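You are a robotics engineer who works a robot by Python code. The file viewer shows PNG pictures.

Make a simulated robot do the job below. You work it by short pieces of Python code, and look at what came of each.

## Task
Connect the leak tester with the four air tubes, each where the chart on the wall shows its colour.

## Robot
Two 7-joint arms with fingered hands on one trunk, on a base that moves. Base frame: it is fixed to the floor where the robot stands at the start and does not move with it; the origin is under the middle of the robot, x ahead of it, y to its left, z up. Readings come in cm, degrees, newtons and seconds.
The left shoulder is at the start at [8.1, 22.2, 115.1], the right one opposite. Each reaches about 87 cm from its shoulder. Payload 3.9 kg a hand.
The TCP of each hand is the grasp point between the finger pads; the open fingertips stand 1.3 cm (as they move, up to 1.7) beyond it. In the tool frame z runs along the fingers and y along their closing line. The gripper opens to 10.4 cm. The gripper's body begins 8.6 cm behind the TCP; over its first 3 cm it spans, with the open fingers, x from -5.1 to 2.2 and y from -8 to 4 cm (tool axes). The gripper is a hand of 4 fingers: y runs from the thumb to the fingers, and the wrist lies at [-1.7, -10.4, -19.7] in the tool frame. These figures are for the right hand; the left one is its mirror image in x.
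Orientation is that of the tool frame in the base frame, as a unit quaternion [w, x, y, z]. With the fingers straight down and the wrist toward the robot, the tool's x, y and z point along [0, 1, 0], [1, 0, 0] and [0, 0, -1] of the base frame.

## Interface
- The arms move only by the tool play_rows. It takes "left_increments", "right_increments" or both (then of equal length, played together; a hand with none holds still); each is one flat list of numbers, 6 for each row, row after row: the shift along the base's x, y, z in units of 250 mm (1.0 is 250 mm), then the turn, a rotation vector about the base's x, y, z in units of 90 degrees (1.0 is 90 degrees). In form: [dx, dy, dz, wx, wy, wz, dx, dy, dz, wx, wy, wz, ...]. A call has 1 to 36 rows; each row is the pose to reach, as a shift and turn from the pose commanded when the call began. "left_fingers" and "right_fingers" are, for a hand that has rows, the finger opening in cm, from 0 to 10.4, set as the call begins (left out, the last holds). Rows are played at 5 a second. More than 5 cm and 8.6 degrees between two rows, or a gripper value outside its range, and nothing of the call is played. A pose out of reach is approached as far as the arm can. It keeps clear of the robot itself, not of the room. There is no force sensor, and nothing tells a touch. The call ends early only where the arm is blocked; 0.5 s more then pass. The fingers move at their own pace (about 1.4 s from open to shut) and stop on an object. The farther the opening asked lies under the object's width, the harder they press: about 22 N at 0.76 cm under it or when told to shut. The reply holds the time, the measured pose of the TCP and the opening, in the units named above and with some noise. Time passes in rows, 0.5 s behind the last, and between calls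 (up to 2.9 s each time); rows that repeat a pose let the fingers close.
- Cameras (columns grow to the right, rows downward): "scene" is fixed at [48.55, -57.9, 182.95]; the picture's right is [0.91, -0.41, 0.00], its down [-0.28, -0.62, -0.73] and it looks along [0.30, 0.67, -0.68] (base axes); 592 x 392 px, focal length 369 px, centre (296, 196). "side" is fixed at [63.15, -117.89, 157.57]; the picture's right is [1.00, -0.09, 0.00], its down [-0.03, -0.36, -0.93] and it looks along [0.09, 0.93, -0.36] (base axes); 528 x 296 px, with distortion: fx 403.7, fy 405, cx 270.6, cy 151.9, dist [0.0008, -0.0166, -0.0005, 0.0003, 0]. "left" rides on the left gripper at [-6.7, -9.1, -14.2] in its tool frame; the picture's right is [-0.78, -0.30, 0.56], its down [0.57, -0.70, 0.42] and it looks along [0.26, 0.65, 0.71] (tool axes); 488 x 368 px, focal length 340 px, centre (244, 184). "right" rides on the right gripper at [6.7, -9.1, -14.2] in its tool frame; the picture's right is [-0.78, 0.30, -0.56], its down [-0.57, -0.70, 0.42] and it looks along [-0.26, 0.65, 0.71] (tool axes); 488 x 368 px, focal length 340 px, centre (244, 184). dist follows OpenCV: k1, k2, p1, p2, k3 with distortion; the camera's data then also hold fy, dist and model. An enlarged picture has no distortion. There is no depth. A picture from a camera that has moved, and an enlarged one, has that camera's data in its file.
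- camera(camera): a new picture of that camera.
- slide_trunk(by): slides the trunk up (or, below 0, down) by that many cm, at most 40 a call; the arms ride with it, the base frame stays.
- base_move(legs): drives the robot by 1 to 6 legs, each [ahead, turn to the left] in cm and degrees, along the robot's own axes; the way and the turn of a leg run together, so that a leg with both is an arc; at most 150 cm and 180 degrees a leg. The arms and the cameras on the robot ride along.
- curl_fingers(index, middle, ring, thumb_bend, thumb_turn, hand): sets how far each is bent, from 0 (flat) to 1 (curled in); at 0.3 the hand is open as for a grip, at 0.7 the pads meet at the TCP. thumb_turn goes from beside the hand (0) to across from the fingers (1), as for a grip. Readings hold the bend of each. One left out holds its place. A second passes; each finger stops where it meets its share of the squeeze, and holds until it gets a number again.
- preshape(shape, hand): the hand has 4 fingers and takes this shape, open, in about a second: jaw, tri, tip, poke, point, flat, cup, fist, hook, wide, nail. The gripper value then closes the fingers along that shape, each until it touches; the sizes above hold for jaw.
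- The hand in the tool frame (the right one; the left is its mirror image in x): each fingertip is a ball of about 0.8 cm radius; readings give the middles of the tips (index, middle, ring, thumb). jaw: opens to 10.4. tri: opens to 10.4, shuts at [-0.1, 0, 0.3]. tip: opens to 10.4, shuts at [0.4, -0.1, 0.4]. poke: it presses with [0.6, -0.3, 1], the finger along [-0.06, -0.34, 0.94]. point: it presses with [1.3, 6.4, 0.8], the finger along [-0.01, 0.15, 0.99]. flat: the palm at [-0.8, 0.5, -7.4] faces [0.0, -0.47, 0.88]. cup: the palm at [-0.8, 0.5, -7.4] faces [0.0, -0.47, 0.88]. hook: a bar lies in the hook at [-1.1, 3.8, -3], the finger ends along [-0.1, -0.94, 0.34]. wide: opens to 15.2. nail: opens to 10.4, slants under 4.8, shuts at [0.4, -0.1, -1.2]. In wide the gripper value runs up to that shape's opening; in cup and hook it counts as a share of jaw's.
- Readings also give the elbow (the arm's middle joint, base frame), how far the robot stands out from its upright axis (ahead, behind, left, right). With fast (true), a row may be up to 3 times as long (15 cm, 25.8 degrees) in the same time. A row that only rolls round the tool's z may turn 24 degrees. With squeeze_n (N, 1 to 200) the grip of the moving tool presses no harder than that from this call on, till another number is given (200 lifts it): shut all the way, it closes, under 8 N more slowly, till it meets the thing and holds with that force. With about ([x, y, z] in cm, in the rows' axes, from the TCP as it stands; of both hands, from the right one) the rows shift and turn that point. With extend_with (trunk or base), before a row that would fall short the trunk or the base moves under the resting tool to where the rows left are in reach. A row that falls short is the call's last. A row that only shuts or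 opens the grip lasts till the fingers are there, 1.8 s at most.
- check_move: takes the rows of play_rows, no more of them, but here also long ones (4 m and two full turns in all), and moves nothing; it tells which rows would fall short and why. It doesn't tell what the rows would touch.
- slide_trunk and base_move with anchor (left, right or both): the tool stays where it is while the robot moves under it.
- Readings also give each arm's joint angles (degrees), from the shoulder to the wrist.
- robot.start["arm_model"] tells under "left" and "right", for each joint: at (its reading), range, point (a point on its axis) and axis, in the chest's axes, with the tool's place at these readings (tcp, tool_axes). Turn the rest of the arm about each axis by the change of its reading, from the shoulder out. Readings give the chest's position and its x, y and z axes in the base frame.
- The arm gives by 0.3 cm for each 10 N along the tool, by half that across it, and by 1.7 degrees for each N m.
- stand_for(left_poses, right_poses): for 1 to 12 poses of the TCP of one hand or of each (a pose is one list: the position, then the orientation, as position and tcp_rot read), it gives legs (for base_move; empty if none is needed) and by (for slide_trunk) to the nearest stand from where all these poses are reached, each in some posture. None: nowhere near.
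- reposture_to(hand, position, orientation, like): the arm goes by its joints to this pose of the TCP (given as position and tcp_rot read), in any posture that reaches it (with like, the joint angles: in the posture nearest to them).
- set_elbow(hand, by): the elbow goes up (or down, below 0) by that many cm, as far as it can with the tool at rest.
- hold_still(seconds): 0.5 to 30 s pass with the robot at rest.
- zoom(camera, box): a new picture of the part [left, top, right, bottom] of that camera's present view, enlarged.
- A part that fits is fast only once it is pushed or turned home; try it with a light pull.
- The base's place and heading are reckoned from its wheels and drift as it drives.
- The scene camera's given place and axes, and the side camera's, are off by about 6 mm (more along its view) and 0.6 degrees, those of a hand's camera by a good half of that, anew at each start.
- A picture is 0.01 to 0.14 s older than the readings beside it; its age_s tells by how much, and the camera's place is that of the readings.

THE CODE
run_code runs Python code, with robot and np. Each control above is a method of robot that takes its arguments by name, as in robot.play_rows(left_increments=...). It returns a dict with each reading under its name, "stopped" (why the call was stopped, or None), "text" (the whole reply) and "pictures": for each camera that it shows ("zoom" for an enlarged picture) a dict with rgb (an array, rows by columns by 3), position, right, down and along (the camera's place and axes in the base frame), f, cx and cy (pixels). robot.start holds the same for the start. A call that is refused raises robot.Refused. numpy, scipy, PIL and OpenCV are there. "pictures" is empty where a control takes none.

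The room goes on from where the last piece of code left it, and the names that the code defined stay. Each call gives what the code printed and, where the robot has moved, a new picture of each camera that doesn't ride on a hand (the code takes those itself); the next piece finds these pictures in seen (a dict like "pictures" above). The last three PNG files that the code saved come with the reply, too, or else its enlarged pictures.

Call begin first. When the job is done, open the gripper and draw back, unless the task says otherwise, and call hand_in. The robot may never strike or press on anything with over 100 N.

Request:
begin()

```text
The code runs in /workdir/runs/start0.
time_s: 0.0
left_position: [49.12, 35.48, 119.6]
left_tcp_rot: [0.0, 0.707, 0.707, 0.0]
left_gripper_width: 10.36
left_shape: jaw
left_bend: [0.3, 0.3, 0.3, 0.3, 0.98]
left_fingertips: [[-1.23, 5.91, 0.28], [1.04, 5.96, 0.44], [3.54, 5.99, 0.04], [-0.1, -6.01, 0.01]]
left_joint angles: [33.8, 77.8, 13.0, 120.4, 80.4, -105.1, 36.3]
left_elbow: [18.19, 49.35, 113.36]
right_position: [49.72, -9.54, 117.12]
right_tcp_rot: [0.001, 0.707, 0.707, -0.001]
right_gripper_width: 10.36
right_shape: jaw
right_bend: [0.3, 0.3, 0.3, 0.3, 0.98]
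right_fingertips: [[1.14, 5.87, 0.3], [-1.18, 6.02, 0.38], [-3.5, 5.93, -0.05], [-0.01, -5.95, 0.03]]
right_joint angles: [84.4, 65.2, -40.2, 107.9, -103.4, 100.9, -123.6]
right_elbow: [29.9, -40.9, 122.75]
trunk travel left (down, up): [-60.0, 34.0]
robot x, y, heading: [-0.43, -0.2, -0.0]
stands out: [57.4, 23.5, 57.1, 48.5]
chest position: [0.01, -0.01, 114.68]
chest axes: [[1.0, 0.0, -0.0002], [0.0, 1.0, -0.0001], [0.0002, 0.0001, 1.0]]
at 0 s; pictures: scene, side
```

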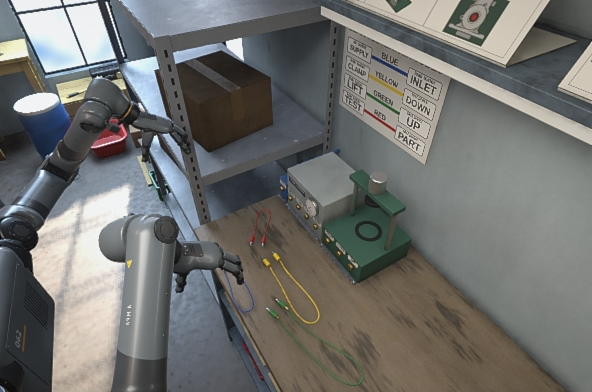

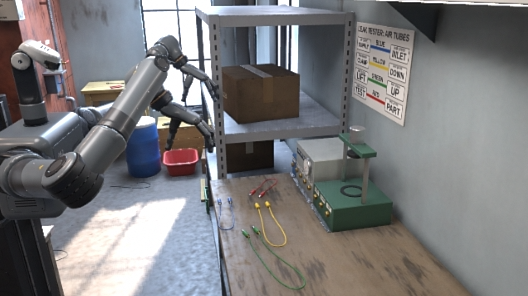

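```python
from PIL import Image
import json
def save(p,name,scale=1):
    im=Image.fromarray(np.asarray(p['rgb']).astype(np.uint8))
    if scale!=1: im=im.resize((int(im.width*scale),int(im.height*scale)),Image.LANCZOS)
    im.save(name)
print(robot.start.keys())
print(robot.start['arm_model'])
r=robot.zoom(camera='scene',box=[330,15,460,170]); save(r['pictures']['zoom'],'a.png'); print(r['text'], r['pictures']['zoom']['rgb'].shape)
r=robot.zoom(camera='scene',box=[265,140,425,290]); save(r['pictures']['zoom'],'b.png')
r=robot.zoom(camera='scene',box=[210,195,380,392]); save(r['pictures']['zoom'],'c.png')
```

```text
dict_keys(['stopped', 'text', 'time_s', 'left_position', 'left_tcp_rot', 'left_gripper_width', 'left_shape', 'left_bend', 'left_fingertips', 'left_joint angles', 'left_elbow', 'right_position', 'right_tcp_rot', 'right_gripper_width', 'right_shape', 'right_bend', 'right_fingertips', 'right_joint angles', 'right_elbow', 'trunk travel left (down, up)', 'robot x, y, heading', 'stands out', 'chest position', 'chest axes', 'pictures', 'arm_model'])
{'left': {'at': [33.82, 77.78, 13.04, 120.43, 80.44, -105.09, 36.26], 'range': [[-66.0, 170.0], [-23.0, 147.0], [-147.0, 147.0], [2.0, 144.0], [-164.0, 164.0], [-115.0, 115.0], [-172.0, 172.0]], 'point': [[6.98, 15.35, 0.01], [8.12, 22.19, 0.34], [10.49, 30.46, -0.81], [18.11, 49.44, -1.38], [24.94, 45.5, 6.73], [38.63, 37.23, 24.6], [41.94, 37.23, 20.21]], 'axis': [[0.0001, -0.9553, -0.2956], [0.8307, -0.1645, 0.5318], [-0.2733, -0.9528, 0.1322], [0.6599, -0.2857, -0.6949], [-0.4651, 0.5711, -0.6765], [-0.4723, -0.8063, -0.356], [-0.6019, 0.0, 0.7986]], 'slides': [False, False, False, False, False, False, False], 'tcp': [49.07, 35.55, 4.94], 'tool_axes': [[0.0, 1.0, 0.0], [1.0, 0.0, 0.0001], [0.0001, 0.0, -1.0]]}, 'right':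 {'at': [84.38, 65.2, -40.21, 107.93, -103.43, 100.9, -123.63], 'range': [[-66.0, 170.0], [-23.0, 147.0], [-147.0, 147.0], [2.0, 144.0], [-164.0, 164.0], [-115.0, 115.0], [-172.0, 172.0]], 'point': [[6.98, -15.36, 0.01], [9.02, -21.77, 1.78], [14.8, -28.09, 3.14], [29.92, -41.0, 7.97], [35.81, -33.58, 14.14], [39.14, -11.23, 22.15], [42.45, -11.22, 17.76]], 'axis': [[-0.0001, -0.9554, 0.2954], [-0.0977, -0.294, -0.9508], [0.6657, -0.7295, 0.1572], [-0.5019, -0.2818, 0.8177], [0.3204, 0.8176, 0.4785], [-0.6649, 0.5539, -0.5012], [0.602, 0.0001, -0.7985]], 'slides': [False, False, False, False, False, False, False], 'tcp': [49.59, -9.54, 2.5], 'tool_axes': [[0.0, 1.0, 0.0001], [1.0, 0.0, 0.0002], [0.0002, 0.0001, -1.0]]}}
2.53 times; it has an f, cx and cy of its own (392, 592, 3)
at 0 s; pictures: a.png, b.png, c.png
```

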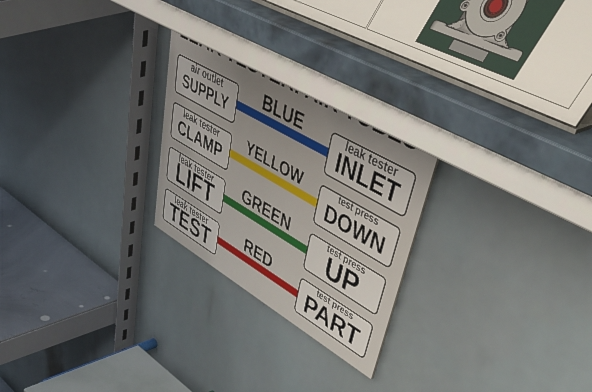

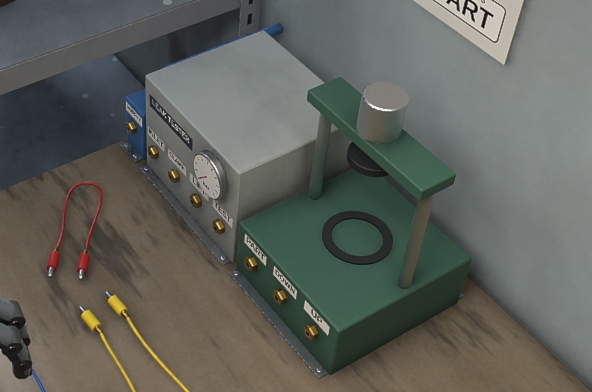

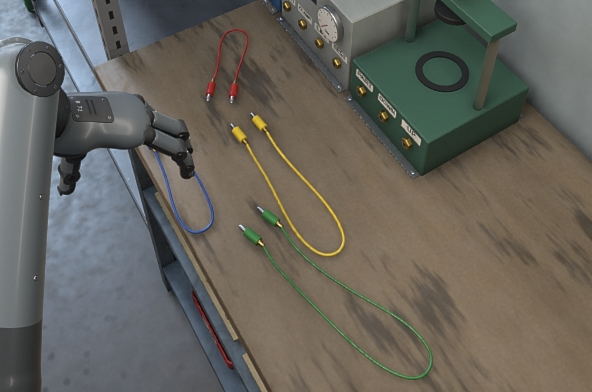

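```python
r=robot.zoom(camera='scene',box=[270,170,370,270]); save(r['pictures']['zoom'],'a.png'); print(r['text'], {k:v for k,v in r['pictures']['zoom'].items() if k!='rgb'})
r=robot.zoom(camera='side',box=[205,170,340,296]); save(r['pictures']['zoom'],'b.png')
r=robot.zoom(camera='side',box=[205,170,295,240]); save(r['pictures']['zoom'],'c.png')
print({k:v for k,v in robot.start['pictures']['side'].items() if k!='rgb'})
print({k:v for k,v in robot.start['pictures']['scene'].items() if k!='rgb'})
```

```text
3.92 times; it has an f, cx and cy of its own {'position': array([ 48.55, -57.9 , 182.95]), 'right': array([ 0.9115, -0.4114,  0.    ]), 'down': array([-0.2795, -0.6192, -0.7338]), 'along': array([ 0.3019,  0.6688, -0.6794]), 'f': 1445.6, 'cx': 201.9, 'cy': 101.9, 'age_s': 0.047}
{'position': array([  63.15, -117.89,  157.57]), 'right': array([ 0.9958, -0.0915,  0.    ]), 'down': array([-0.033 , -0.3587, -0.9329]), 'along': array([ 0.0853,  0.929 , -0.3602]), 'f': 403.7, 'cx': 270.6, 'cy': 151.9, 'fy': 405.0, 'dist': array([ 0.0008, -0.0166, -0.0005,  0.0003,  0.    ]), 'model': 'radial', 'age_s': 0.045}
{'position': array([ 48.55, -57.9 , 182.95]), 'right': array([ 0.9115, -0.4114,  0.    ]), 'down': array([-0.2795, -0.6192, -0.7338]), 'along': array([ 0.3019,  0.6688, -0.6794]), 'f': 368.8, 'cx': 296.0, 'cy': 196.0, 'age_s': 0.047}
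at 0 s; pictures: a.png, b.png, c.png
```

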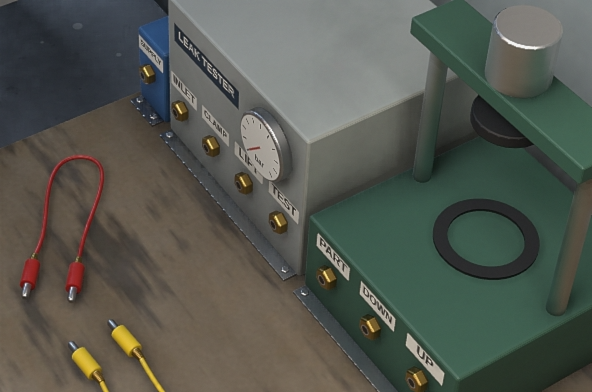

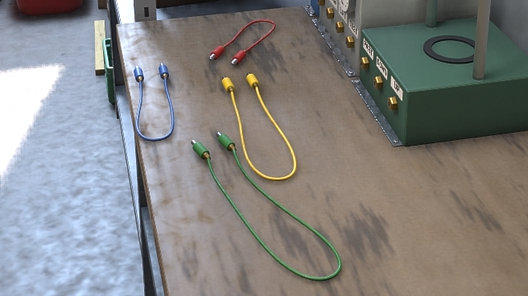

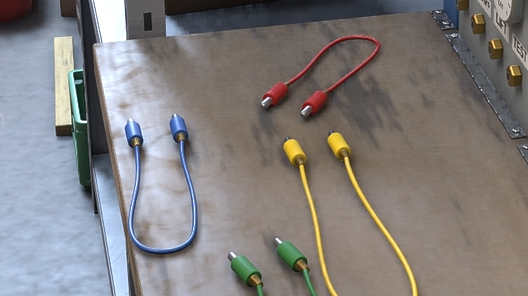

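```python
for c,n in (('left','a.png'),('right','b.png')):
    r=robot.camera(camera=c); save(r['pictures'][c],n,1.5); print(r['text'], {k:v for k,v in r['pictures'][c].items() if k!='rgb'})
```

```text
taken {'position': array([ 40.19,  29.  , 133.91]), 'right': array([-0.2949, -0.7764, -0.557 ]), 'down': array([-0.7022,  0.5714, -0.4247]), 'along': array([ 0.648 ,  0.2659, -0.7137]), 'f': 339.8, 'cx': 244.0, 'cy': 184.0, 'age_s': 0.037}
taken {'position': array([ 40.68,  -2.79, 131.53]), 'right': array([ 0.2974, -0.775 ,  0.5576]), 'down': array([-0.7006, -0.5739, -0.424 ]), 'along': array([ 0.6485, -0.2645, -0.7137]), 'f': 339.8, 'cx': 244.0, 'cy': 184.0, 'age_s': 0.035}
at 0 s; pictures: a.png, b.png
```

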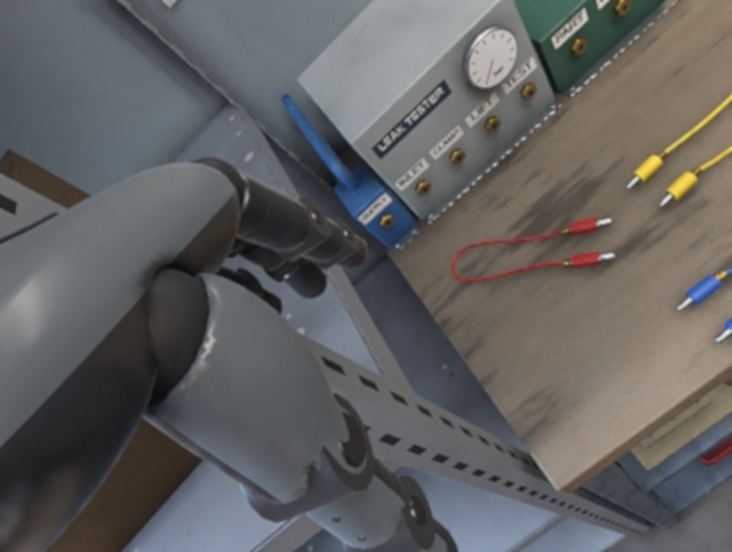

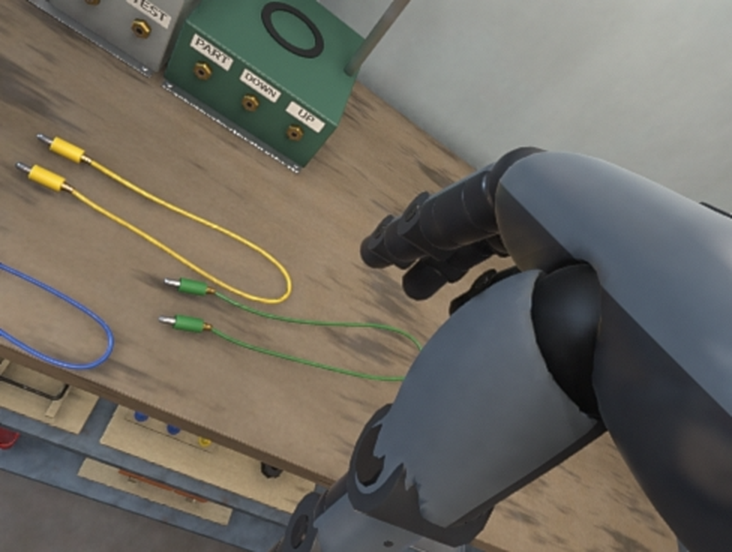

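```python
import cv2
from scipy.spatial.transform import Rotation as Rot
np.set_printoptions(precision=2,suppress=True,linewidth=160)
def ray(p,u,v):
    d=np.array(p['along'])+np.array(p['right'])*(u-p['cx'])/p['f']+np.array(p['down'])*(v-p['cy'])/p.get('fy',p['f'])
    return np.array(p['position'],float),d/np.linalg.norm(d)
def proj(p,X):
    d=np.array(X,float)-p['position']; z=d@p['along']
    return np.array([p['cx']+p['f']*(d@p['right'])/z,p['cy']+p.get('fy',p['f'])*(d@p['down'])/z])
def tri(obs):
    A=np.zeros((3,3));b=np.zeros(3)
    for p,u,v in obs:
        o,d=ray(p,u,v);M=np.eye(3)-np.outer(d,d);A+=M;b+=M@o
    X=np.linalg.solve(A,b)
    res=[]
    for p,u,v in obs:
        o,d=ray(p,u,v);res.append(np.linalg.norm(np.cross(X-o,d)))
    return X,np.array(res)
def onplane(p,u,v,ax,val):
    o,d=ray(p,u,v);return o+d*(val-o[ax])/d[ax]
def zoom(c,box):
    return robot.zoom(camera=c,box=[float(x) for x in box])['pictures']['zoom']
def cam(c):
    return robot.camera(camera=c)['pictures'][c]
Z={}
Z['l1']=zoom('left',[225,0,445,180]); save(Z['l1'],'a.png',1.5)
Z['r1']=zoom('right',[0,0,240,150]); save(Z['r1'],'b.png',1.5)
Z['s1']=zoom('scene',[270,185,390,285]); save(Z['s1'],'c.png',1.5)
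def brass(p,thr=0):
    im=p['rgb'].astype(np.uint8); hsv=cv2.cvtColor(im,cv2.COLOR_RGB2HSV)
    m=((hsv[...,0]>12)&(hsv[...,0]<30)&(hsv[...,1]>140)&(hsv[...,2]>40)).astype(np.uint8)
    m=cv2.morphologyEx(m,cv2.MORPH_CLOSE,np.ones((5,5),np.uint8))
    n,l,st,c=cv2.connectedComponentsWithStats(m)
    return [(c[i].round(1).tolist(),st[i].tolist()) for i in range(1,n) if st[i,4]>30]
for k in Z: print(k,Z[k]['rgb'].shape,Z[k]['f'],brass(Z[k]))
```

```text
l1 (368, 488, 3) 694.6 [([404.0, 7.7], [397, 0, 20, 21, 211]), ([345.7, 60.9], [338, 51, 20, 23, 212]), ([277.7, 122.7], [270, 114, 19, 21, 165]), ([228.3, 167.6], [221, 160, 19, 20, 155]), ([450.0, 222.5], [422, 189, 66, 59, 993]), ([180.7, 210.7], [174, 204, 17, 19, 127]), ([479.8, 257.8], [466, 241, 22, 32, 389]), ([134.0, 252.9], [127, 246, 18, 19, 126]), ([86.8, 296.5], [81, 293, 14, 9, 59]), ([332.8, 313.1], [328, 309, 8, 9, 37])]
r1 (368, 488, 3) 690.9 [([126.5, 2.5], [118, 0, 16, 6, 61]), ([192.4, 37.2], [179, 27, 25, 24, 301]), ([275.7, 93.7], [264, 84, 23, 23, 266]), ([340.8, 136.8], [329, 129, 22, 21, 213]), ([400.9, 177.3], [390, 170, 21, 19, 198]), ([193.8, 258.1], [67, 186, 320, 182, 2949]), ([128.1, 279.6], [38, 224, 237, 144, 2474])]
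s1 (392, 592, 3) 1445.6 [([108.7, 14.5], [102, 8, 13, 15, 103]), ([141.5, 51.7], [134, 44, 14, 17, 170]), ([172.9, 86.7], [165, 78, 15, 19, 181]), ([205.5, 124.1], [197, 116, 16, 19, 199]), ([240.2, 163.2], [231, 154, 17, 20, 211]), ([288.5, 217.9], [279, 209, 18, 21, 224]), ([332.3, 268.1], [322, 259, 19, 21, 244]), ([113.2, 317.2], [72, 266, 104, 126, 1341]), ([62.1, 327.4], [32, 288, 73, 104, 1090]), ([378.6, 320.3], [368, 310, 21, 24, 285])]
at 0 s; pictures: a.png, b.png, c.png
```

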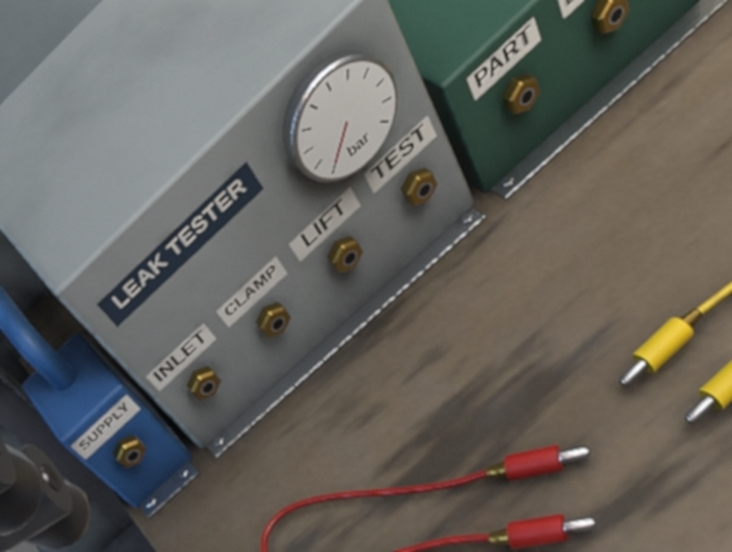

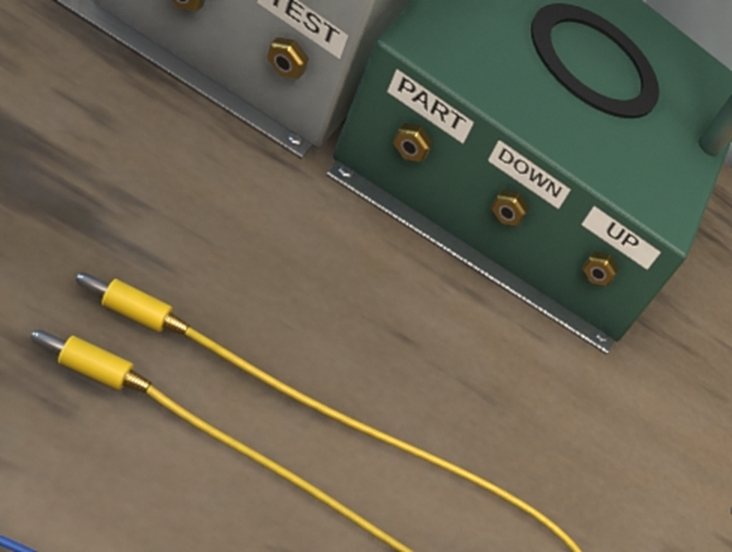

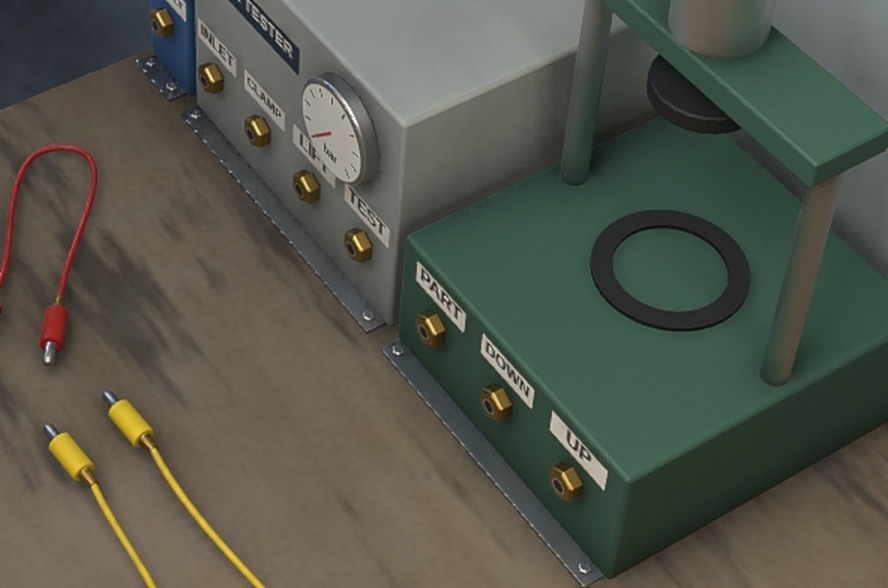

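```python
def o(k,u,v,s=1.5): return (Z[k],u/s,v/s)
pts={
'SUPPLY':[o('l1',132,456),o('s1',156,25)],
'INLET':[o('l1',207,387),o('s1',204,80)],
'CLAMP':[o('l1',278,323),o('s1',251,133)],
'LIFT':[o('l1',349,260),o('s1',299,188)],
'TEST':[o('l1',424,190),o('s1',351,248),o('r1',284,64)],
'PART':[o('l1',527,97),o('s1',423,331),o('r1',409,148)],
'DOWN':[o('l1',618,16),o('s1',489,405),o('r1',507,213)],
'UP':[o('s1',558,486),o('r1',597,274)],
'ytip1':[o('l1',623,382),o('s1',107,394),o('r1',78,278)],
'ytip2':[o('l1',689,419),o('s1',47,427),o('r1',33,335)],
'yback1':[o('l1',686,324),o('s1',141,437),o('r1',165,318)],
'rtip1':[o('l1',588,453),o('s1',48,362)],
'screwA':[o('l1',470,217),o('s1',368,316),o('r1',294,139)],
'screwB':[o('l1',508,183),o('s1',399,349),o('r1',345,173)],
}
for k,v in pts.items(): print(k,*tri(v))
print(tri(pts['TEST'][::2]),tri(pts['PART'][::2]),tri(pts['ytip1'][::2]))
```

```text
SUPPLY [86.55 40.39 88.78] [0.21 0.21]
INLET [87.24 34.16 88.92] [0.22 0.22]
CLAMP [87.94 28.55 88.94] [0.25 0.25]
LIFT [88.63 23.15 88.86] [0.27 0.27]
TEST [89.32 17.48 88.69] [0.11 0.38 0.32]
PART [90.19 10.11 88.74] [0.09 0.39 0.32]
DOWN [90.97  3.9  88.77] [0.15 0.45 0.31]
UP [91.73 -2.27 88.83] [0.36 0.36]
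ytip1 [73.29 16.65 84.33] [0.15 0.48 0.49]
ytip2 [69.31 15.82 84.39] [0.13 0.47 0.5 ]
yback1 [73.84 12.71 84.75] [0.11 0.45 0.41]
rtip1 [71.12 20.2  84.61] [0.29 0.29]
screwA [89.67 15.75 84.3 ] [0.17 0.41 0.32]
screwB [90.24 12.77 84.11] [0.13 0.48 0.37]
(array([89.23, 17.38, 88.56]), array([0.14, 0.14])) (array([90.21,  9.99, 88.5 ]), array([0.12, 0.12])) (array([73.02, 16.54, 84.33]), array([0.27, 0.27]))
at 0 s; pictures: none, as the robot has not moved
```

```python
Z['S']=robot.start['pictures']['scene']; Z['D']=robot.start['pictures']['side']
Z['L']=cam('left'); Z['R']=cam('right')
Z['s2']=zoom('scene',[140,0,440,260]); save(Z['s2'],'a.png',2)
Z['d2']=zoom('side',[180,0,440,240]); save(Z['d2'],'b.png',2)
Z['d3']=zoom('side',[0,100,260,296]); save(Z['d3'],'c.png',2)
```

```text
at 0 s; pictures: a.png, b.png, c.png
```

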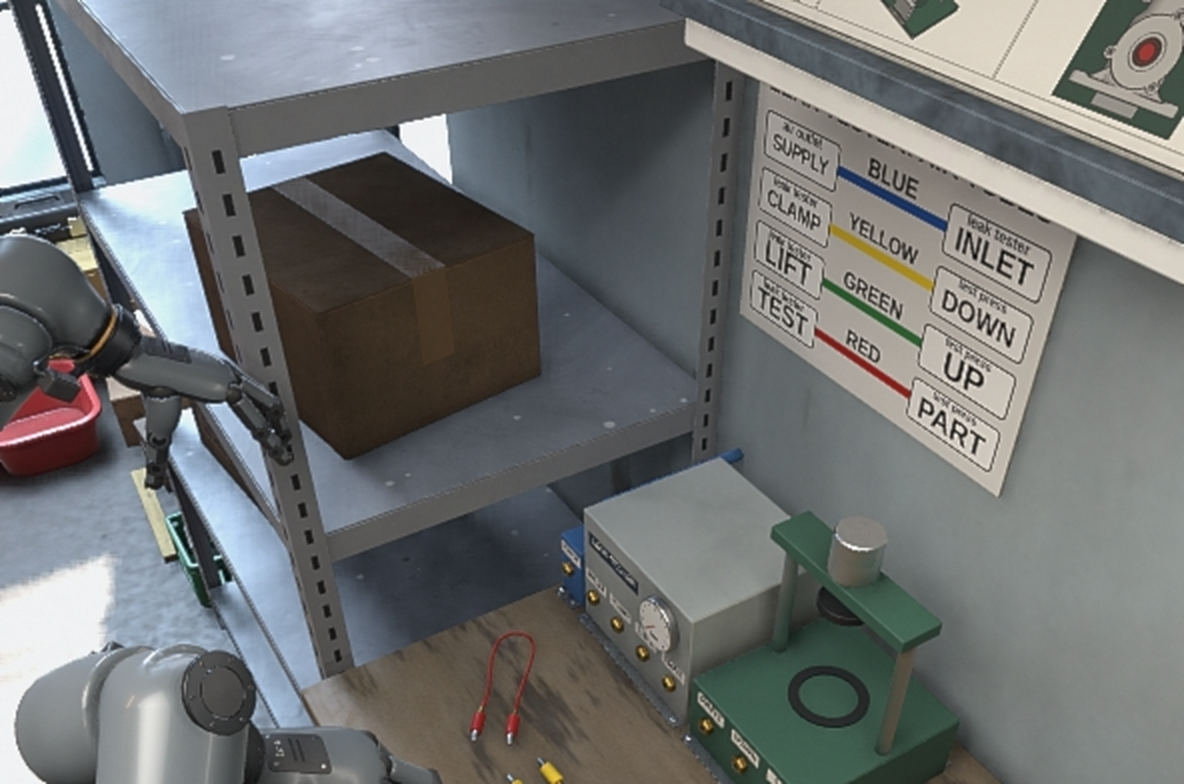

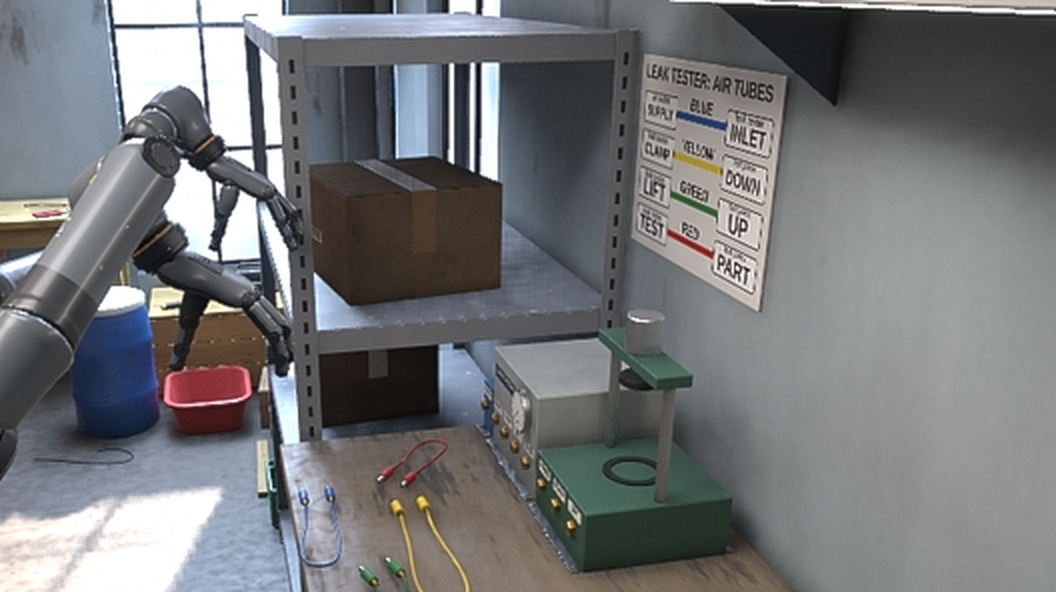

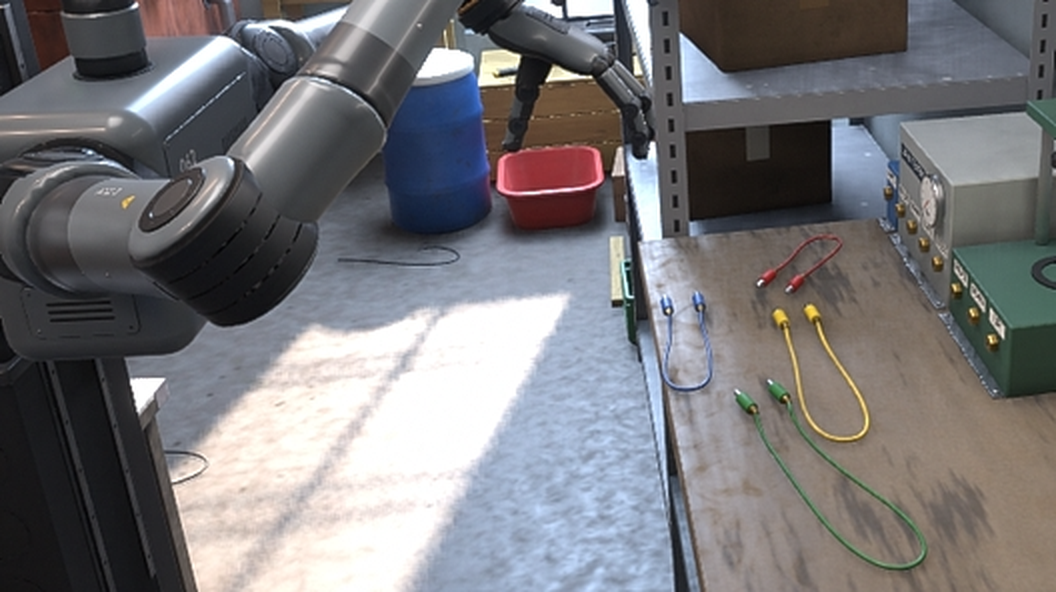

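```python
P={
'table corner':[o('s2',299,692,2),o('d2',281,445,2),o('L',558,489,1.5)],
'post top':[o('s2',183,115,2),o('d2',280,38,2)],
'post top r':[o('s2',228,108,2),o('d2',302,38,2)],
'shelf mid':[o('s2',326,535,2),o('d2',318,333,2)],
'tester top FL':[o('s2',585,508,2),o('d2',496,347,2),o('l1',60,293)],
'tester top FR':[o('s2',692,617,2),o('d2',536,399,2)],
'press top FR':[o('s2',896,652,2),o('d2',656,381,2)],
'press FR':[o('s1',627,482),o('r1',685,253)],
'press bottom':[o('s1',612,575),o('r1',617,340)],
}
for k,v in P.items(): print(k,*tri(v))
for uv in [(558,489),(730,375),(388,250)]: print(onplane(Z['L'],uv[0]/1.5,uv[1]/1.5,2,83.7))
for uv in [(0,342),(325,487)]: print(onplane(Z['R'],uv[0]/1.5,uv[1]/1.5,2,83.7))
AM=robot.start['arm_model']
def fk(h,q):
    m=AM[h];R=np.eye(3);t=np.zeros(3);pts=[];axs=[]
    for i in range(7):
        a=np.array(m['axis'][i]);a=a/np.linalg.norm(a);p=np.array(m['point'][i])
        pts.append(R@p+t);axs.append(R@a)
        Ri=Rot.from_rotvec(a*np.radians(q[i]-m['at'][i])).as_matrix()
        t=R@(p-Ri@p)+t;R=R@Ri
    return R@np.array(m['tcp'])+t,R@np.array(m['tool_axes']).T,np.array(pts),np.array(axs)
print(fk('right',np.zeros(7)))
print(fk('left',np.zeros(7)))
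```

```text
table corner [51.48 38.46 84.6 ] [0.33 0.56 0.38]
post top [ 55.09  38.63 150.74] [0.23 0.23]
post top r [ 58.46  38.41 150.79] [0.08 0.08]
shelf mid [ 58.86  41.06 104.01] [0.09 0.09]
tester top FL [ 88.    36.88 101.32] [0.11 0.82 0.81]
tester top FR [ 90.84  14.87 101.73] [0.01 0.01]
press top FR [101.1   -5.21 111.63] [0.74 0.74]
press FR [93.27 -5.77 92.93] [0.2 0.2]
press bottom [93.5  -5.74 84.08] [0.48 0.48]
[51.29 38.68 83.7 ]
[52.85 21.53 83.7 ]
[87.25 43.25 83.7 ]
[54.76  6.12 83.7 ]
[ 57.81 -25.31  83.7 ]
(array([  3.5 , -26.77, -84.96]), array([[ 0. ,  0.8, -0.6],
       [ 1. , -0. ,  0. ],
       [ 0. , -0.6, -0.8]]), array([[  6.98, -15.36,   0.01],
       [  6.98, -22.32,   0.01],
       [  6.98, -22.31,  -8.66],
       [  9.96, -22.3 , -28.9 ],
       [  6.99, -22.3 , -39.81],
       [  6.99, -28.45, -62.98],
       [  6.98, -28.45, -68.48]]), array([[-0.  , -0.96,  0.3 ],
       [-1.  , -0.  , -0.  ],
       [ 0.  ,  0.  , -1.  ],
       [ 0.  , -1.  , -0.  ],
       [ 0.  ,  0.  , -1.  ],
       [-0.  , -1.  , -0.  ],
       [ 0.  ,  0.  , -1.  ]]))
(array([  3.49,  26.77, -84.99]), array([[-0. ,  0.8, -0.6],
       [ 1. ,  0. , -0. ],
       [ 0. , -0.6, -0.8]]), array([[  6.98,  15.35,   0.01],
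       [  6.98,  22.29,   0.01],
       [  6.97,  22.29,  -8.67],
       [  9.96,  22.29, -28.91],
       [  6.98,  22.29, -39.82],
       [  6.98,  28.45, -63.  ],
       [  6.98,  28.45, -68.5 ]]), array([[ 0.  , -0.96, -0.3 ],
       [ 1.  ,  0.  ,  0.  ],
       [-0.  , -0.  ,  1.  ],
       [ 0.  , -1.  , -0.  ],
       [-0.  , -0.  ,  1.  ],
       [ 0.  , -1.  , -0.  ],
       [-0.  , -0.  ,  1.  ]]))
at 0 s; pictures: none, as the robot has not moved
```

```python
from scipy.optimize import least_squares
def Rz(d): return Rot.from_euler('z',d,degrees=True).as_matrix()
def toolR(h,yaw,tilt=20,roll=0):
    # plug direction yaw (deg); index side first; tilt: fingers lean toward the tip; roll>0: wrist goes over toward the finger side
    f=np.array([np.cos(np.radians(yaw)),np.sin(np.radians(yaw)),0]);up=np.array([0,0,1.])
    a=np.radians(tilt); z=f*np.sin(a)-up*np.cos(a); x=f*np.cos(a)+up*np.sin(a)
    s=1 if h=='right' else -1
    x=x*s; y=np.cross(z,x); R=np.c_[x,y,z]
    return Rot.from_rotvec(f*np.radians(roll)*s).as_matrix()@R
def quat(R):
    q=Rot.from_matrix(R).as_quat(); return [float(q[3]),float(q[0]),float(q[1]),float(q[2])]
def q2R(q): return Rot.from_quat([q[1],q[2],q[3],q[0]]).as_matrix()
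RNG={h:np.array(AM[h]['range']) for h in AM}
AX={h:np.array(AM[h]['axis'])/np.linalg.norm(AM[h]['axis'],axis=1)[:,None] for h in AM}
PT={h:np.array(AM[h]['point']) for h in AM}
def rod(a,t):
    K=np.array([[0,-a[2],a[1]],[a[2],0,-a[0]],[-a[1],a[0],0]]);return np.eye(3)+np.sin(t)*K+(1-np.cos(t))*K@K
def fk(h,q):
    m=AM[h];R=np.eye(3);t=np.zeros(3);pts=np.zeros((7,3));axs=np.zeros((7,3))
    for i in range(7):
        a=AX[h][i];p=PT[h][i];pts[i]=R@p+t;axs[i]=R@a
        Ri=rod(a,np.radians(q[i]-m['at'][i]));t=R@(p-Ri@p)+t;R=R@Ri
    return R@np.array(m['tcp'])+t,R@np.array(m['tool_axes']).T,pts,axs
def ik(h,p,R,q0,it=60,center=0.3):
    q=np.array(q0,float);lo,hi=RNG[h].T;mid=(lo+hi)/2;half=(hi-lo)/2
    for k in range(it):
        pp,RR,pts,axs=fk(h,q)
        e=np.r_[(p-pp)/30,cv2.Rodrigues(R@RR.T)[0].ravel()]
        J=np.r_[np.cross(axs,pp-pts).T/30,axs.T]
        Jp=J.T@np.linalg.inv(J@J.T+0.002*np.eye(6))
        g=-((q-mid)/half)**5*center*(k<it-10)
        dq=Jp@e+(np.eye(7)-Jp@J)@g
        n=np.abs(dq).max()
        if n>0.4:dq*=0.4/n
        q=np.clip(q+np.degrees(dq),lo,hi)
    pp,RR,pts,axs=fk(h,q)
    err=np.linalg.norm(p-pp)+np.degrees(np.linalg.norm(cv2.Rodrigues(R@RR.T)[0]))/3
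    return q,err,np.minimum(q-lo,hi-q).min(),pts
PORT={k:tri(v)[0] for k,v in pts.items() if k.isupper()}
YAW=6.9; DV=np.array([np.cos(np.radians(YAW)),np.sin(np.radians(YAW)),0])
poses={'SUPPLY':(PORT['SUPPLY']-1.5*DV,toolR('right',YAW,25,45)),'INLET':(PORT['INLET']-1.5*DV,toolR('right',YAW,25,35)),'CLAMP':(PORT['CLAMP']-1.5*DV,toolR('right',YAW,25,25)),
'TEST':(PORT['TEST']-1.5*DV,toolR('right',YAW,25,15)),'PART':(PORT['PART']-1.5*DV,toolR('right',YAW,25,0)),'UP':(PORT['UP']-1.5*DV,toolR('right',YAW,25,10)),
'blue':(np.array([55,17,84.7]),toolR('right',92,20)),'yel':(np.array([73,14,84.7]),toolR('right',98,20)),'green':(np.array([62,-5,84.7]),toolR('right',110,20)),
'back':(np.array([68,25,84.7]),toolR('right',190,20)),'red':(np.array([70,22,84.7]),toolR('right',240,20))}
rng=np.random.default_rng(0)
import time
def best(h,p,R,stand,n=6):
    x,y,hd,z=stand;B=Rz(hd);pc=B.T@(p-np.array([x,y,z]));Rc=B.T@R;out=[]
    for i in range(n):
        lo,hi=RNG[h].T
        q0=np.array([50,40,0,70,0,0,0])+rng.uniform(-1,1,7)*np.array([30,30,60,20,140,90,140])
        q,e,m,pp=ik(h,pc,Rc,q0,40)
        if e<0.3: out.append((m,q,pp@B.T+np.array([x,y,z])))
    out.sort(key=lambda t:-t[0]);return out
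t=time.time()
for stand in [(22,15,15,125),(22,20,7,125),(24,8,30,125)]:
    print(stand)
    for k,(p,R) in poses.items():
        b=best('right',p,R,stand)
        print('  ',k,[(int(m),q.round().astype(int).tolist(),pp[3].round().tolist()) for m,q,pp in b[:1]])
print(time.time()-t)
```

```text
(22, 15, 15, 125)
   SUPPLY [(39, [77, 17, -84, 49, -107, 58, -12], [63.0, 5.0, 120.0])]
   INLET [(46, [78, 23, -86, 57, -110, 67, -11], [64.0, 2.0, 121.0])]
   CLAMP [(15, [36, -7, -25, 67, -13, -95, 145], [51.0, 7.0, 103.0])]
   TEST [(36, [78, 40, -91, 72, -118, 78, -14], [65.0, -6.0, 124.0])]
   PART [(32, [85, 40, -106, 73, -116, 82, -15], [65.0, -6.0, 126.0])]
   UP [(25, [19, 3, 1, 87, -28, -89, 109], [47.0, -2.0, 99.0])]
   blue [(9, [-19, 42, -57, 134, -29, -64, 89], [31.0, -23.0, 103.0])]
   yel [(24, [-6, 33, -31, 120, 9, -58, 56], [38.0, -19.0, 100.0])]
   green [(24, [-34, 7, 27, 119, -122, 72, 148], [21.0, -12.0, 100.0])]
   back [(53, [56, 43, -81, 72, -57, 55, 119], [62.0, -12.0, 115.0])]
   red [(23, [66, 24, -86, 42, -61, 92, 76], [63.0, -1.0, 115.0])]
(22, 20, 7, 125)
   SUPPLY [(36, [80, 14, -90, 49, -101, 55, -16], [61.0, 6.0, 121.0])]
   INLET [(42, [83, 20, -93, 56, -104, 62, -15], [62.0, 4.0, 123.0])]
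   CLAMP [(46, [85, 23, -96, 60, -107, 68, -16], [62.0, 2.0, 124.0])]
   TEST [(43, [85, 35, -101, 69, -111, 71, -18], [62.0, -4.0, 126.0])]
   PART [(36, [87, 35, -107, 69, -116, 78, -19], [62.0, -4.0, 126.0])]
   UP [(41, [74, 60, -93, 78, -122, 67, -31], [58.0, -16.0, 125.0])]
   blue [(8, [-35, 24, -44, 135, -21, -54, 54], [17.0, -12.0, 102.0])]
   yel [(27, [-6, 17, -23, 117, 13, -63, 32], [32.0, -9.0, 97.0])]
   green [(25, [-26, 14, 24, 112, -119, 74, 147], [21.0, -10.0, 99.0])]
   back [(49, [67, 40, -97, 71, -41, 53, 108], [60.0, -9.0, 118.0])]
   red [(21, [70, 18, -93, 38, -57, 93, 70], [61.0, 2.0, 116.0])]
(24, 8, 30, 125)
   SUPPLY [(52, [74, 29, -82, 58, -112, 62, 0], [69.0, 3.0, 120.0])]
   INLET [(43, [74, 36, -83, 66, -114, 71, 0], [71.0, 0.0, 121.0])]
   CLAMP [(44, [85, 38, -103, 70, -102, 70, 1], [71.0, 0.0, 126.0])]
   TEST [(37, [81, 52, -101, 82, -111, 78, -2], [72.0, -6.0, 127.0])]
   PART [(28, [83, 53, -107, 83, -114, 86, -4], [72.0, -7.0, 127.0])]
   UP [(34, [49, 80, -69, 99, -129, 81, -17], [66.0, -23.0, 124.0])]
   blue [(12, [-34, 25, -52, 131, -44, -65, 88], [32.0, -24.0, 102.0])]
   yel [(18, [-21, 14, -20, 125, -6, -61, 50], [37.0, -17.0, 98.0])]
   green [(0, [-65, 45, -1, 142, 23, -26, 38], [29.0, -34.0, 117.0])]
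   back [(40, [25, 42, -39, 103, 81, -68, -24], [62.0, -15.0, 106.0])]
   red [(34, [63, 40, -89, 59, -53, 81, 85], [70.0, -4.0, 117.0])]
3.5245227813720703
at 0 s; pictures: none, as the robot has not moved
```

```python
poses['back']=(np.array([68,25,84.7]),toolR('right',-175,20))
poses['b2']=(np.array([68,15,84.7]),toolR('right',125,20))
poses['blueup']=(np.array([62,20,110]),toolR('right',50,20))
def fam(h,p,R,stand):
    x,y,hd,z=stand;B=Rz(hd);pc=B.T@(p-np.array([x,y,z]));Rc=B.T@R;out=[]
    for q7 in (-120,-20,90):
        q,e,m,pp=ik(h,pc,Rc,[70,45,-70,80,-100,75,q7],50)
        if e<0.3 and q[5]>0: out.append((m,q,pp@B.T+np.array([x,y,z])))
    out.sort(key=lambda t:-t[0]);return out
for stand in [(18,15,15,125),(18,15,25,122),(15,12,30,120),(20,20,7,125),(18,15,15,130)]:
    print(stand)
    for k,(p,R) in poses.items():
        b=fam('right',p,R,stand)
        print('  ',k,[(int(m),q.round().astype(int).tolist(),pp[3].round().tolist(),pp[5].round().tolist()) for m,q,pp in b[:1]])
```

```text
(18, 15, 15, 125)
   SUPPLY [(31, [79, 12, -87, 34, -99, 55, -23], [58.0, 7.0, 120.0], [76.0, 34.0, 108.0])]
   INLET [(41, [81, 19, -91, 44, -102, 62, -20], [60.0, 4.0, 122.0], [76.0, 32.0, 109.0])]
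   CLAMP [(46, [83, 23, -95, 48, -104, 68, -20], [60.0, 3.0, 123.0], [76.0, 29.0, 109.0])]
   TEST [(43, [83, 36, -100, 61, -109, 72, -20], [61.0, -3.0, 125.0], [77.0, 22.0, 108.0])]
   PART [(36, [84, 37, -106, 61, -114, 78, -21], [61.0, -4.0, 125.0], [78.0, 19.0, 106.0])]
   UP [(46, [75, 61, -97, 73, -118, 67, -30], [59.0, -16.0, 126.0], [80.0, 4.0, 107.0])]
   blue []
   yel [(21, [39, 68, -62, 106, -142, 38, -100], [51.0, -24.0, 117.0], [64.0, 4.0, 103.0])]
   green []
   back [(52, [53, 40, -72, 64, -61, 59, 120], [57.0, -11.0, 113.0], [77.0, 15.0, 103.0])]
   red [(16, [69, 13, -91, 19, -56, 98, 65], [58.0, 5.0, 115.0], [83.0, 24.0, 103.0])]
   b2 [(40, [71, 71, -105, 103, -112, 9, -132], [56.0, -21.0, 126.0], [64.0, 2.0, 103.0])]
   blueup [(17, [121, 56, -102, 127, -101, 86, -25], [55.0, -9.0, 144.0], [49.0, 20.0, 128.0])]
(18, 15, 25, 122)
   SUPPLY [(54, [78, 34, -87, 57, -102, 58, -11], [64.0, 4.0, 120.0], [76.0, 34.0, 108.0])]
   INLET [(50, [81, 40, -92, 63, -103, 65, -11], [64.0, 2.0, 122.0], [76.0, 32.0, 109.0])]
   CLAMP [(43, [83, 43, -95, 67, -105, 71, -12], [64.0, 1.0, 123.0], [76.0, 29.0, 109.0])]
   TEST [(39, [82, 55, -98, 76, -110, 75, -15], [64.0, -5.0, 124.0], [77.0, 22.0, 108.0])]
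   PART [(32, [84, 56, -105, 77, -116, 82, -17], [64.0, -6.0, 125.0], [78.0, 19.0, 106.0])]
   UP [(44, [68, 80, -89, 86, -119, 69, -29], [59.0, -18.0, 125.0], [80.0, 4.0, 107.0])]
   blue []
   yel [(22, [24, 84, -48, 117, -141, 38, -94], [53.0, -24.0, 119.0], [64.0, 4.0, 103.0])]
   green []
   back [(48, [49, 59, -72, 80, -56, 54, 123], [60.0, -13.0, 114.0], [77.0, 15.0, 103.0])]
   red [(24, [67, 41, -90, 51, -52, 90, 76], [63.0, -1.0, 115.0], [83.0, 24.0, 103.0])]
   b2 [(30, [55, 90, -90, 114, -111, 12, -134], [55.0, -22.0, 125.0], [64.0, 2.0, 103.0])]
   blueup [(9, [122, 72, -101, 134, -98, 93, -26], [58.0, -10.0, 141.0], [49.0, 20.0, 128.0])]
(15, 12, 30, 120)
   SUPPLY [(48, [78, 36, -85, 50, -99, 60, -16], [62.0, 5.0, 118.0], [76.0, 34.0, 108.0])]
   INLET [(48, [81, 42, -90, 57, -100, 66, -15], [62.0, 2.0, 120.0], [76.0, 32.0, 109.0])]
   CLAMP [(42, [83, 46, -94, 61, -103, 72, -16], [63.0, 1.0, 122.0], [76.0, 29.0, 109.0])]
   TEST [(38, [82, 58, -97, 72, -108, 76, -19], [63.0, -5.0, 123.0], [77.0, 22.0, 108.0])]
   PART [(31, [84, 59, -104, 73, -114, 83, -21], [62.0, -6.0, 124.0], [78.0, 19.0, 106.0])]
   UP [(44, [68, 83, -88, 82, -117, 71, -31], [58.0, -18.0, 124.0], [80.0, 4.0, 107.0])]
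   blue []
   yel [(26, [31, 88, -54, 115, -137, 37, -91], [54.0, -24.0, 119.0], [64.0, 4.0, 103.0])]
   green []
   back [(48, [50, 61, -71, 77, -53, 55, 124], [60.0, -12.0, 113.0], [77.0, 15.0, 103.0])]
   red [(21, [68, 42, -90, 45, -50, 93, 75], [62.0, -0.0, 114.0], [83.0, 24.0, 103.0])]
   b2 [(32, [58, 94, -91, 112, -103, 12, -139], [54.0, -23.0, 124.0], [64.0, 2.0, 103.0])]
   blueup [(14, [121, 76, -100, 130, -98, 96, -31], [56.0, -11.0, 138.0], [49.0, 20.0, 128.0])]
(20, 20, 7, 125)
   SUPPLY [(34, [80, 11, -88, 42, -100, 55, -22], [59.0, 7.0, 120.0], [76.0, 34.0, 108.0])]
   INLET [(40, [82, 18, -92, 50, -103, 61, -20], [60.0, 4.0, 122.0], [76.0, 32.0, 109.0])]
   CLAMP [(44, [84, 21, -96, 54, -105, 67, -20], [60.0, 3.0, 123.0], [76.0, 29.0, 109.0])]
   TEST [(44, [84, 33, -101, 63, -110, 70, -21], [61.0, -3.0, 125.0], [77.0, 22.0, 108.0])]
   PART [(38, [86, 33, -107, 64, -116, 77, -23], [61.0, -3.0, 126.0], [78.0, 19.0, 106.0])]
   UP [(45, [77, 56, -97, 72, -118, 64, -33], [57.0, -15.0, 126.0], [80.0, 4.0, 107.0])]
   blue []
   yel [(25, [43, 67, -67, 106, -138, 35, -108], [49.0, -23.0, 118.0], [64.0, 4.0, 103.0])]
   green [(25, [-14, 95, -40, 119, -7, 1, 100], [33.0, -30.0, 125.0], [55.0, -16.0, 103.0])]
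   back [(53, [54, 37, -74, 65, -62, 62, 118], [56.0, -9.0, 113.0], [77.0, 15.0, 103.0])]
   red [(17, [70, 13, -93, 26, -57, 97, 65], [58.0, 5.0, 115.0], [83.0, 24.0, 103.0])]
   b2 [(14, [-3, 12, 1, 103, -136, 74, 158], [32.0, -7.0, 97.0], [64.0, 2.0, 103.0])]
   blueup [(12, [121, 57, -99, 131, -103, 84, -28], [54.0, -9.0, 144.0], [49.0, 20.0, 128.0])]
(18, 15, 15, 130)
   SUPPLY [(18, [74, 4, -85, 20, -99, 51, -30], [56.0, 10.0, 121.0], [76.0, 34.0, 108.0])]
   INLET [(32, [76, 13, -91, 34, -103, 58, -23], [58.0, 6.0, 123.0], [76.0, 32.0, 109.0])]
   CLAMP [(38, [78, 18, -96, 40, -106, 64, -21], [59.0, 4.0, 125.0], [76.0, 29.0, 109.0])]
   TEST [(47, [78, 31, -100, 53, -112, 68, -20], [61.0, -2.0, 126.0], [77.0, 22.0, 108.0])]
   PART [(40, [79, 31, -107, 54, -116, 75, -21], [61.0, -2.0, 127.0], [78.0, 19.0, 106.0])]
   UP [(44, [72, 55, -98, 67, -119, 62, -28], [59.0, -15.0, 128.0], [80.0, 4.0, 107.0])]
   blue []
   yel [(16, [31, 61, -58, 100, -147, 36, -105], [50.0, -23.0, 118.0], [64.0, 4.0, 103.0])]
   green []
   back [(52, [49, 34, -70, 55, -64, 59, 114], [56.0, -9.0, 115.0], [77.0, 15.0, 103.0])]
   red []
   b2 [(44, [64, 66, -102, 96, -120, 7, -127], [56.0, -20.0, 127.0], [64.0, 2.0, 103.0])]
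   blueup [(17, [117, 50, -106, 126, -107, 84, -19], [57.0, -7.0, 147.0], [49.0, 20.0, 128.0])]
at 0 s; pictures: none, as the robot has not moved
```

```python
for stand in [(16,18,15,112),(16,18,15,104),(18,20,7,110),(14,18,22,108)]:
    print(stand)
    for k,(p,R) in poses.items():
        b=fam('right',p,R,stand)
        print('  ',k,[(int(m),q.round().astype(int).tolist(),pp[3].round().tolist(),pp[5].round().tolist()) for m,q,pp in b[:1]])
```

```text
(16, 18, 15, 112)
   SUPPLY [(47, [88, 26, -84, 49, -94, 65, -22], [59.0, 5.0, 114.0], [76.0, 34.0, 108.0])]
   INLET [(44, [91, 32, -90, 56, -95, 71, -23], [59.0, 3.0, 116.0], [76.0, 32.0, 109.0])]
   CLAMP [(39, [94, 36, -94, 59, -97, 76, -24], [59.0, 1.0, 118.0], [76.0, 29.0, 109.0])]
   TEST [(36, [94, 48, -98, 69, -103, 79, -28], [59.0, -5.0, 119.0], [77.0, 22.0, 108.0])]
   PART [(30, [96, 50, -105, 71, -110, 84, -30], [58.0, -5.0, 120.0], [78.0, 19.0, 106.0])]
   UP [(40, [84, 72, -92, 78, -112, 74, -42], [54.0, -17.0, 118.0], [80.0, 4.0, 107.0])]
   blue []
   yel [(30, [58, 86, -70, 114, -117, 38, -109], [48.0, -24.0, 115.0], [64.0, 4.0, 103.0])]
   green [(8, [48, 128, -99, 135, 5, 7, 102], [31.0, -27.0, 125.0], [55.0, -16.0, 103.0])]
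   back [(46, [66, 54, -77, 77, -51, 64, 126], [57.0, -12.0, 109.0], [77.0, 15.0, 103.0])]
   red [(15, [82, 33, -98, 45, -44, 100, 74], [59.0, 1.0, 111.0], [83.0, 24.0, 103.0])]
   b2 [(8, [38, 85, -53, 112, -87, 33, -163], [46.0, -25.0, 111.0], [64.0, 2.0, 103.0])]
   blueup [(20, [128, 72, -92, 123, -91, 94, -47], [49.0, -14.0, 133.0], [49.0, 20.0, 128.0])]
(16, 18, 15, 104)
   SUPPLY [(44, [96, 29, -85, 50, -88, 71, -24], [59.0, 5.0, 110.0], [76.0, 34.0, 108.0])]
   INLET [(38, [98, 35, -90, 56, -90, 76, -25], [59.0, 2.0, 112.0], [76.0, 32.0, 109.0])]
   CLAMP [(33, [101, 39, -95, 60, -92, 81, -28], [58.0, 1.0, 114.0], [76.0, 29.0, 109.0])]
   TEST [(31, [101, 51, -98, 70, -98, 84, -32], [58.0, -5.0, 115.0], [77.0, 22.0, 108.0])]
   PART [(26, [104, 54, -105, 73, -105, 89, -35], [57.0, -6.0, 116.0], [78.0, 19.0, 106.0])]
   UP [(34, [92, 76, -92, 79, -108, 81, -47], [53.0, -17.0, 114.0], [80.0, 4.0, 107.0])]
   blue []
   yel [(27, [63, 92, -65, 116, -105, 44, -117], [47.0, -24.0, 110.0], [64.0, 4.0, 103.0])]
   green [(7, [42, 140, -82, 136, -7, 19, 124], [27.0, -24.0, 122.0], [55.0, -16.0, 103.0])]
   back [(42, [76, 60, -81, 81, -44, 66, 129], [57.0, -12.0, 106.0], [77.0, 15.0, 103.0])]
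   red [(11, [90, 38, -101, 50, -38, 103, 77], [59.0, -0.0, 108.0], [83.0, 24.0, 103.0])]
   b2 [(10, [34, 87, -37, 114, -83, 45, -161], [45.0, -26.0, 104.0], [64.0, 2.0, 103.0])]
   blueup [(15, [135, 73, -90, 114, -85, 100, -56], [47.0, -14.0, 126.0], [49.0, 20.0, 128.0])]
(18, 20, 7, 110)
   SUPPLY [(42, [93, 19, -85, 48, -91, 66, -24], [58.0, 6.0, 113.0], [76.0, 34.0, 108.0])]
   INLET [(43, [95, 25, -90, 54, -93, 72, -25], [58.0, 3.0, 115.0], [76.0, 32.0, 109.0])]
   CLAMP [(38, [98, 29, -94, 58, -95, 77, -26], [58.0, 1.0, 117.0], [76.0, 29.0, 109.0])]
   TEST [(35, [98, 41, -98, 68, -101, 79, -30], [58.0, -4.0, 118.0], [77.0, 22.0, 108.0])]
   PART [(30, [100, 42, -105, 70, -107, 84, -32], [57.0, -5.0, 119.0], [78.0, 19.0, 106.0])]
   UP [(40, [90, 65, -94, 76, -110, 75, -44], [53.0, -16.0, 117.0], [80.0, 4.0, 107.0])]
   blue []
   yel [(30, [66, 80, -74, 113, -114, 39, -114], [47.0, -24.0, 113.0], [64.0, 4.0, 103.0])]
   green [(11, [28, 125, -71, 133, -2, 11, 113], [30.0, -27.0, 124.0], [55.0, -16.0, 103.0])]
   back [(46, [72, 48, -80, 76, -50, 65, 126], [56.0, -11.0, 108.0], [77.0, 15.0, 103.0])]
   red [(13, [86, 26, -100, 44, -42, 102, 73], [59.0, 1.0, 110.0], [83.0, 24.0, 103.0])]
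   b2 [(7, [45, 79, -55, 111, -88, 39, -165], [45.0, -25.0, 108.0], [64.0, 2.0, 103.0])]
   blueup [(22, [130, 68, -89, 121, -88, 93, -50], [47.0, -14.0, 132.0], [49.0, 20.0, 128.0])]
(14, 18, 22, 108)
   SUPPLY [(47, [89, 39, -84, 56, -91, 68, -22], [59.0, 5.0, 112.0], [76.0, 34.0, 108.0])]
   INLET [(41, [92, 45, -89, 61, -93, 74, -23], [59.0, 2.0, 114.0], [76.0, 32.0, 109.0])]
   CLAMP [(36, [95, 48, -94, 64, -96, 79, -25], [59.0, 1.0, 116.0], [76.0, 29.0, 109.0])]
   TEST [(33, [94, 60, -97, 73, -102, 82, -30], [58.0, -5.0, 117.0], [77.0, 22.0, 108.0])]
   PART [(27, [97, 62, -103, 75, -110, 87, -33], [58.0, -6.0, 118.0], [78.0, 19.0, 106.0])]
   UP [(37, [83, 84, -88, 80, -111, 77, -46], [53.0, -16.0, 116.0], [80.0, 4.0, 107.0])]
   blue []
   yel [(28, [52, 99, -63, 116, -107, 36, -115], [46.0, -23.0, 114.0], [64.0, 4.0, 103.0])]
   green [(6, [48, 140, -99, 135, 3, 15, 107], [29.0, -24.0, 124.0], [55.0, -16.0, 103.0])]
   back [(45, [66, 67, -76, 82, -46, 65, 126], [57.0, -12.0, 108.0], [77.0, 15.0, 103.0])]
   red [(14, [84, 46, -98, 52, -42, 101, 76], [60.0, 0.0, 110.0], [83.0, 24.0, 103.0])]
   b2 [(5, [12, 92, -23, 113, -81, 38, -167], [44.0, -25.0, 109.0], [64.0, 2.0, 103.0])]
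   blueup [(14, [129, 82, -91, 122, -90, 101, -53], [49.0, -14.0, 127.0], [49.0, 20.0, 128.0])]
at 0 s; pictures: none, as the robot has not moved
```

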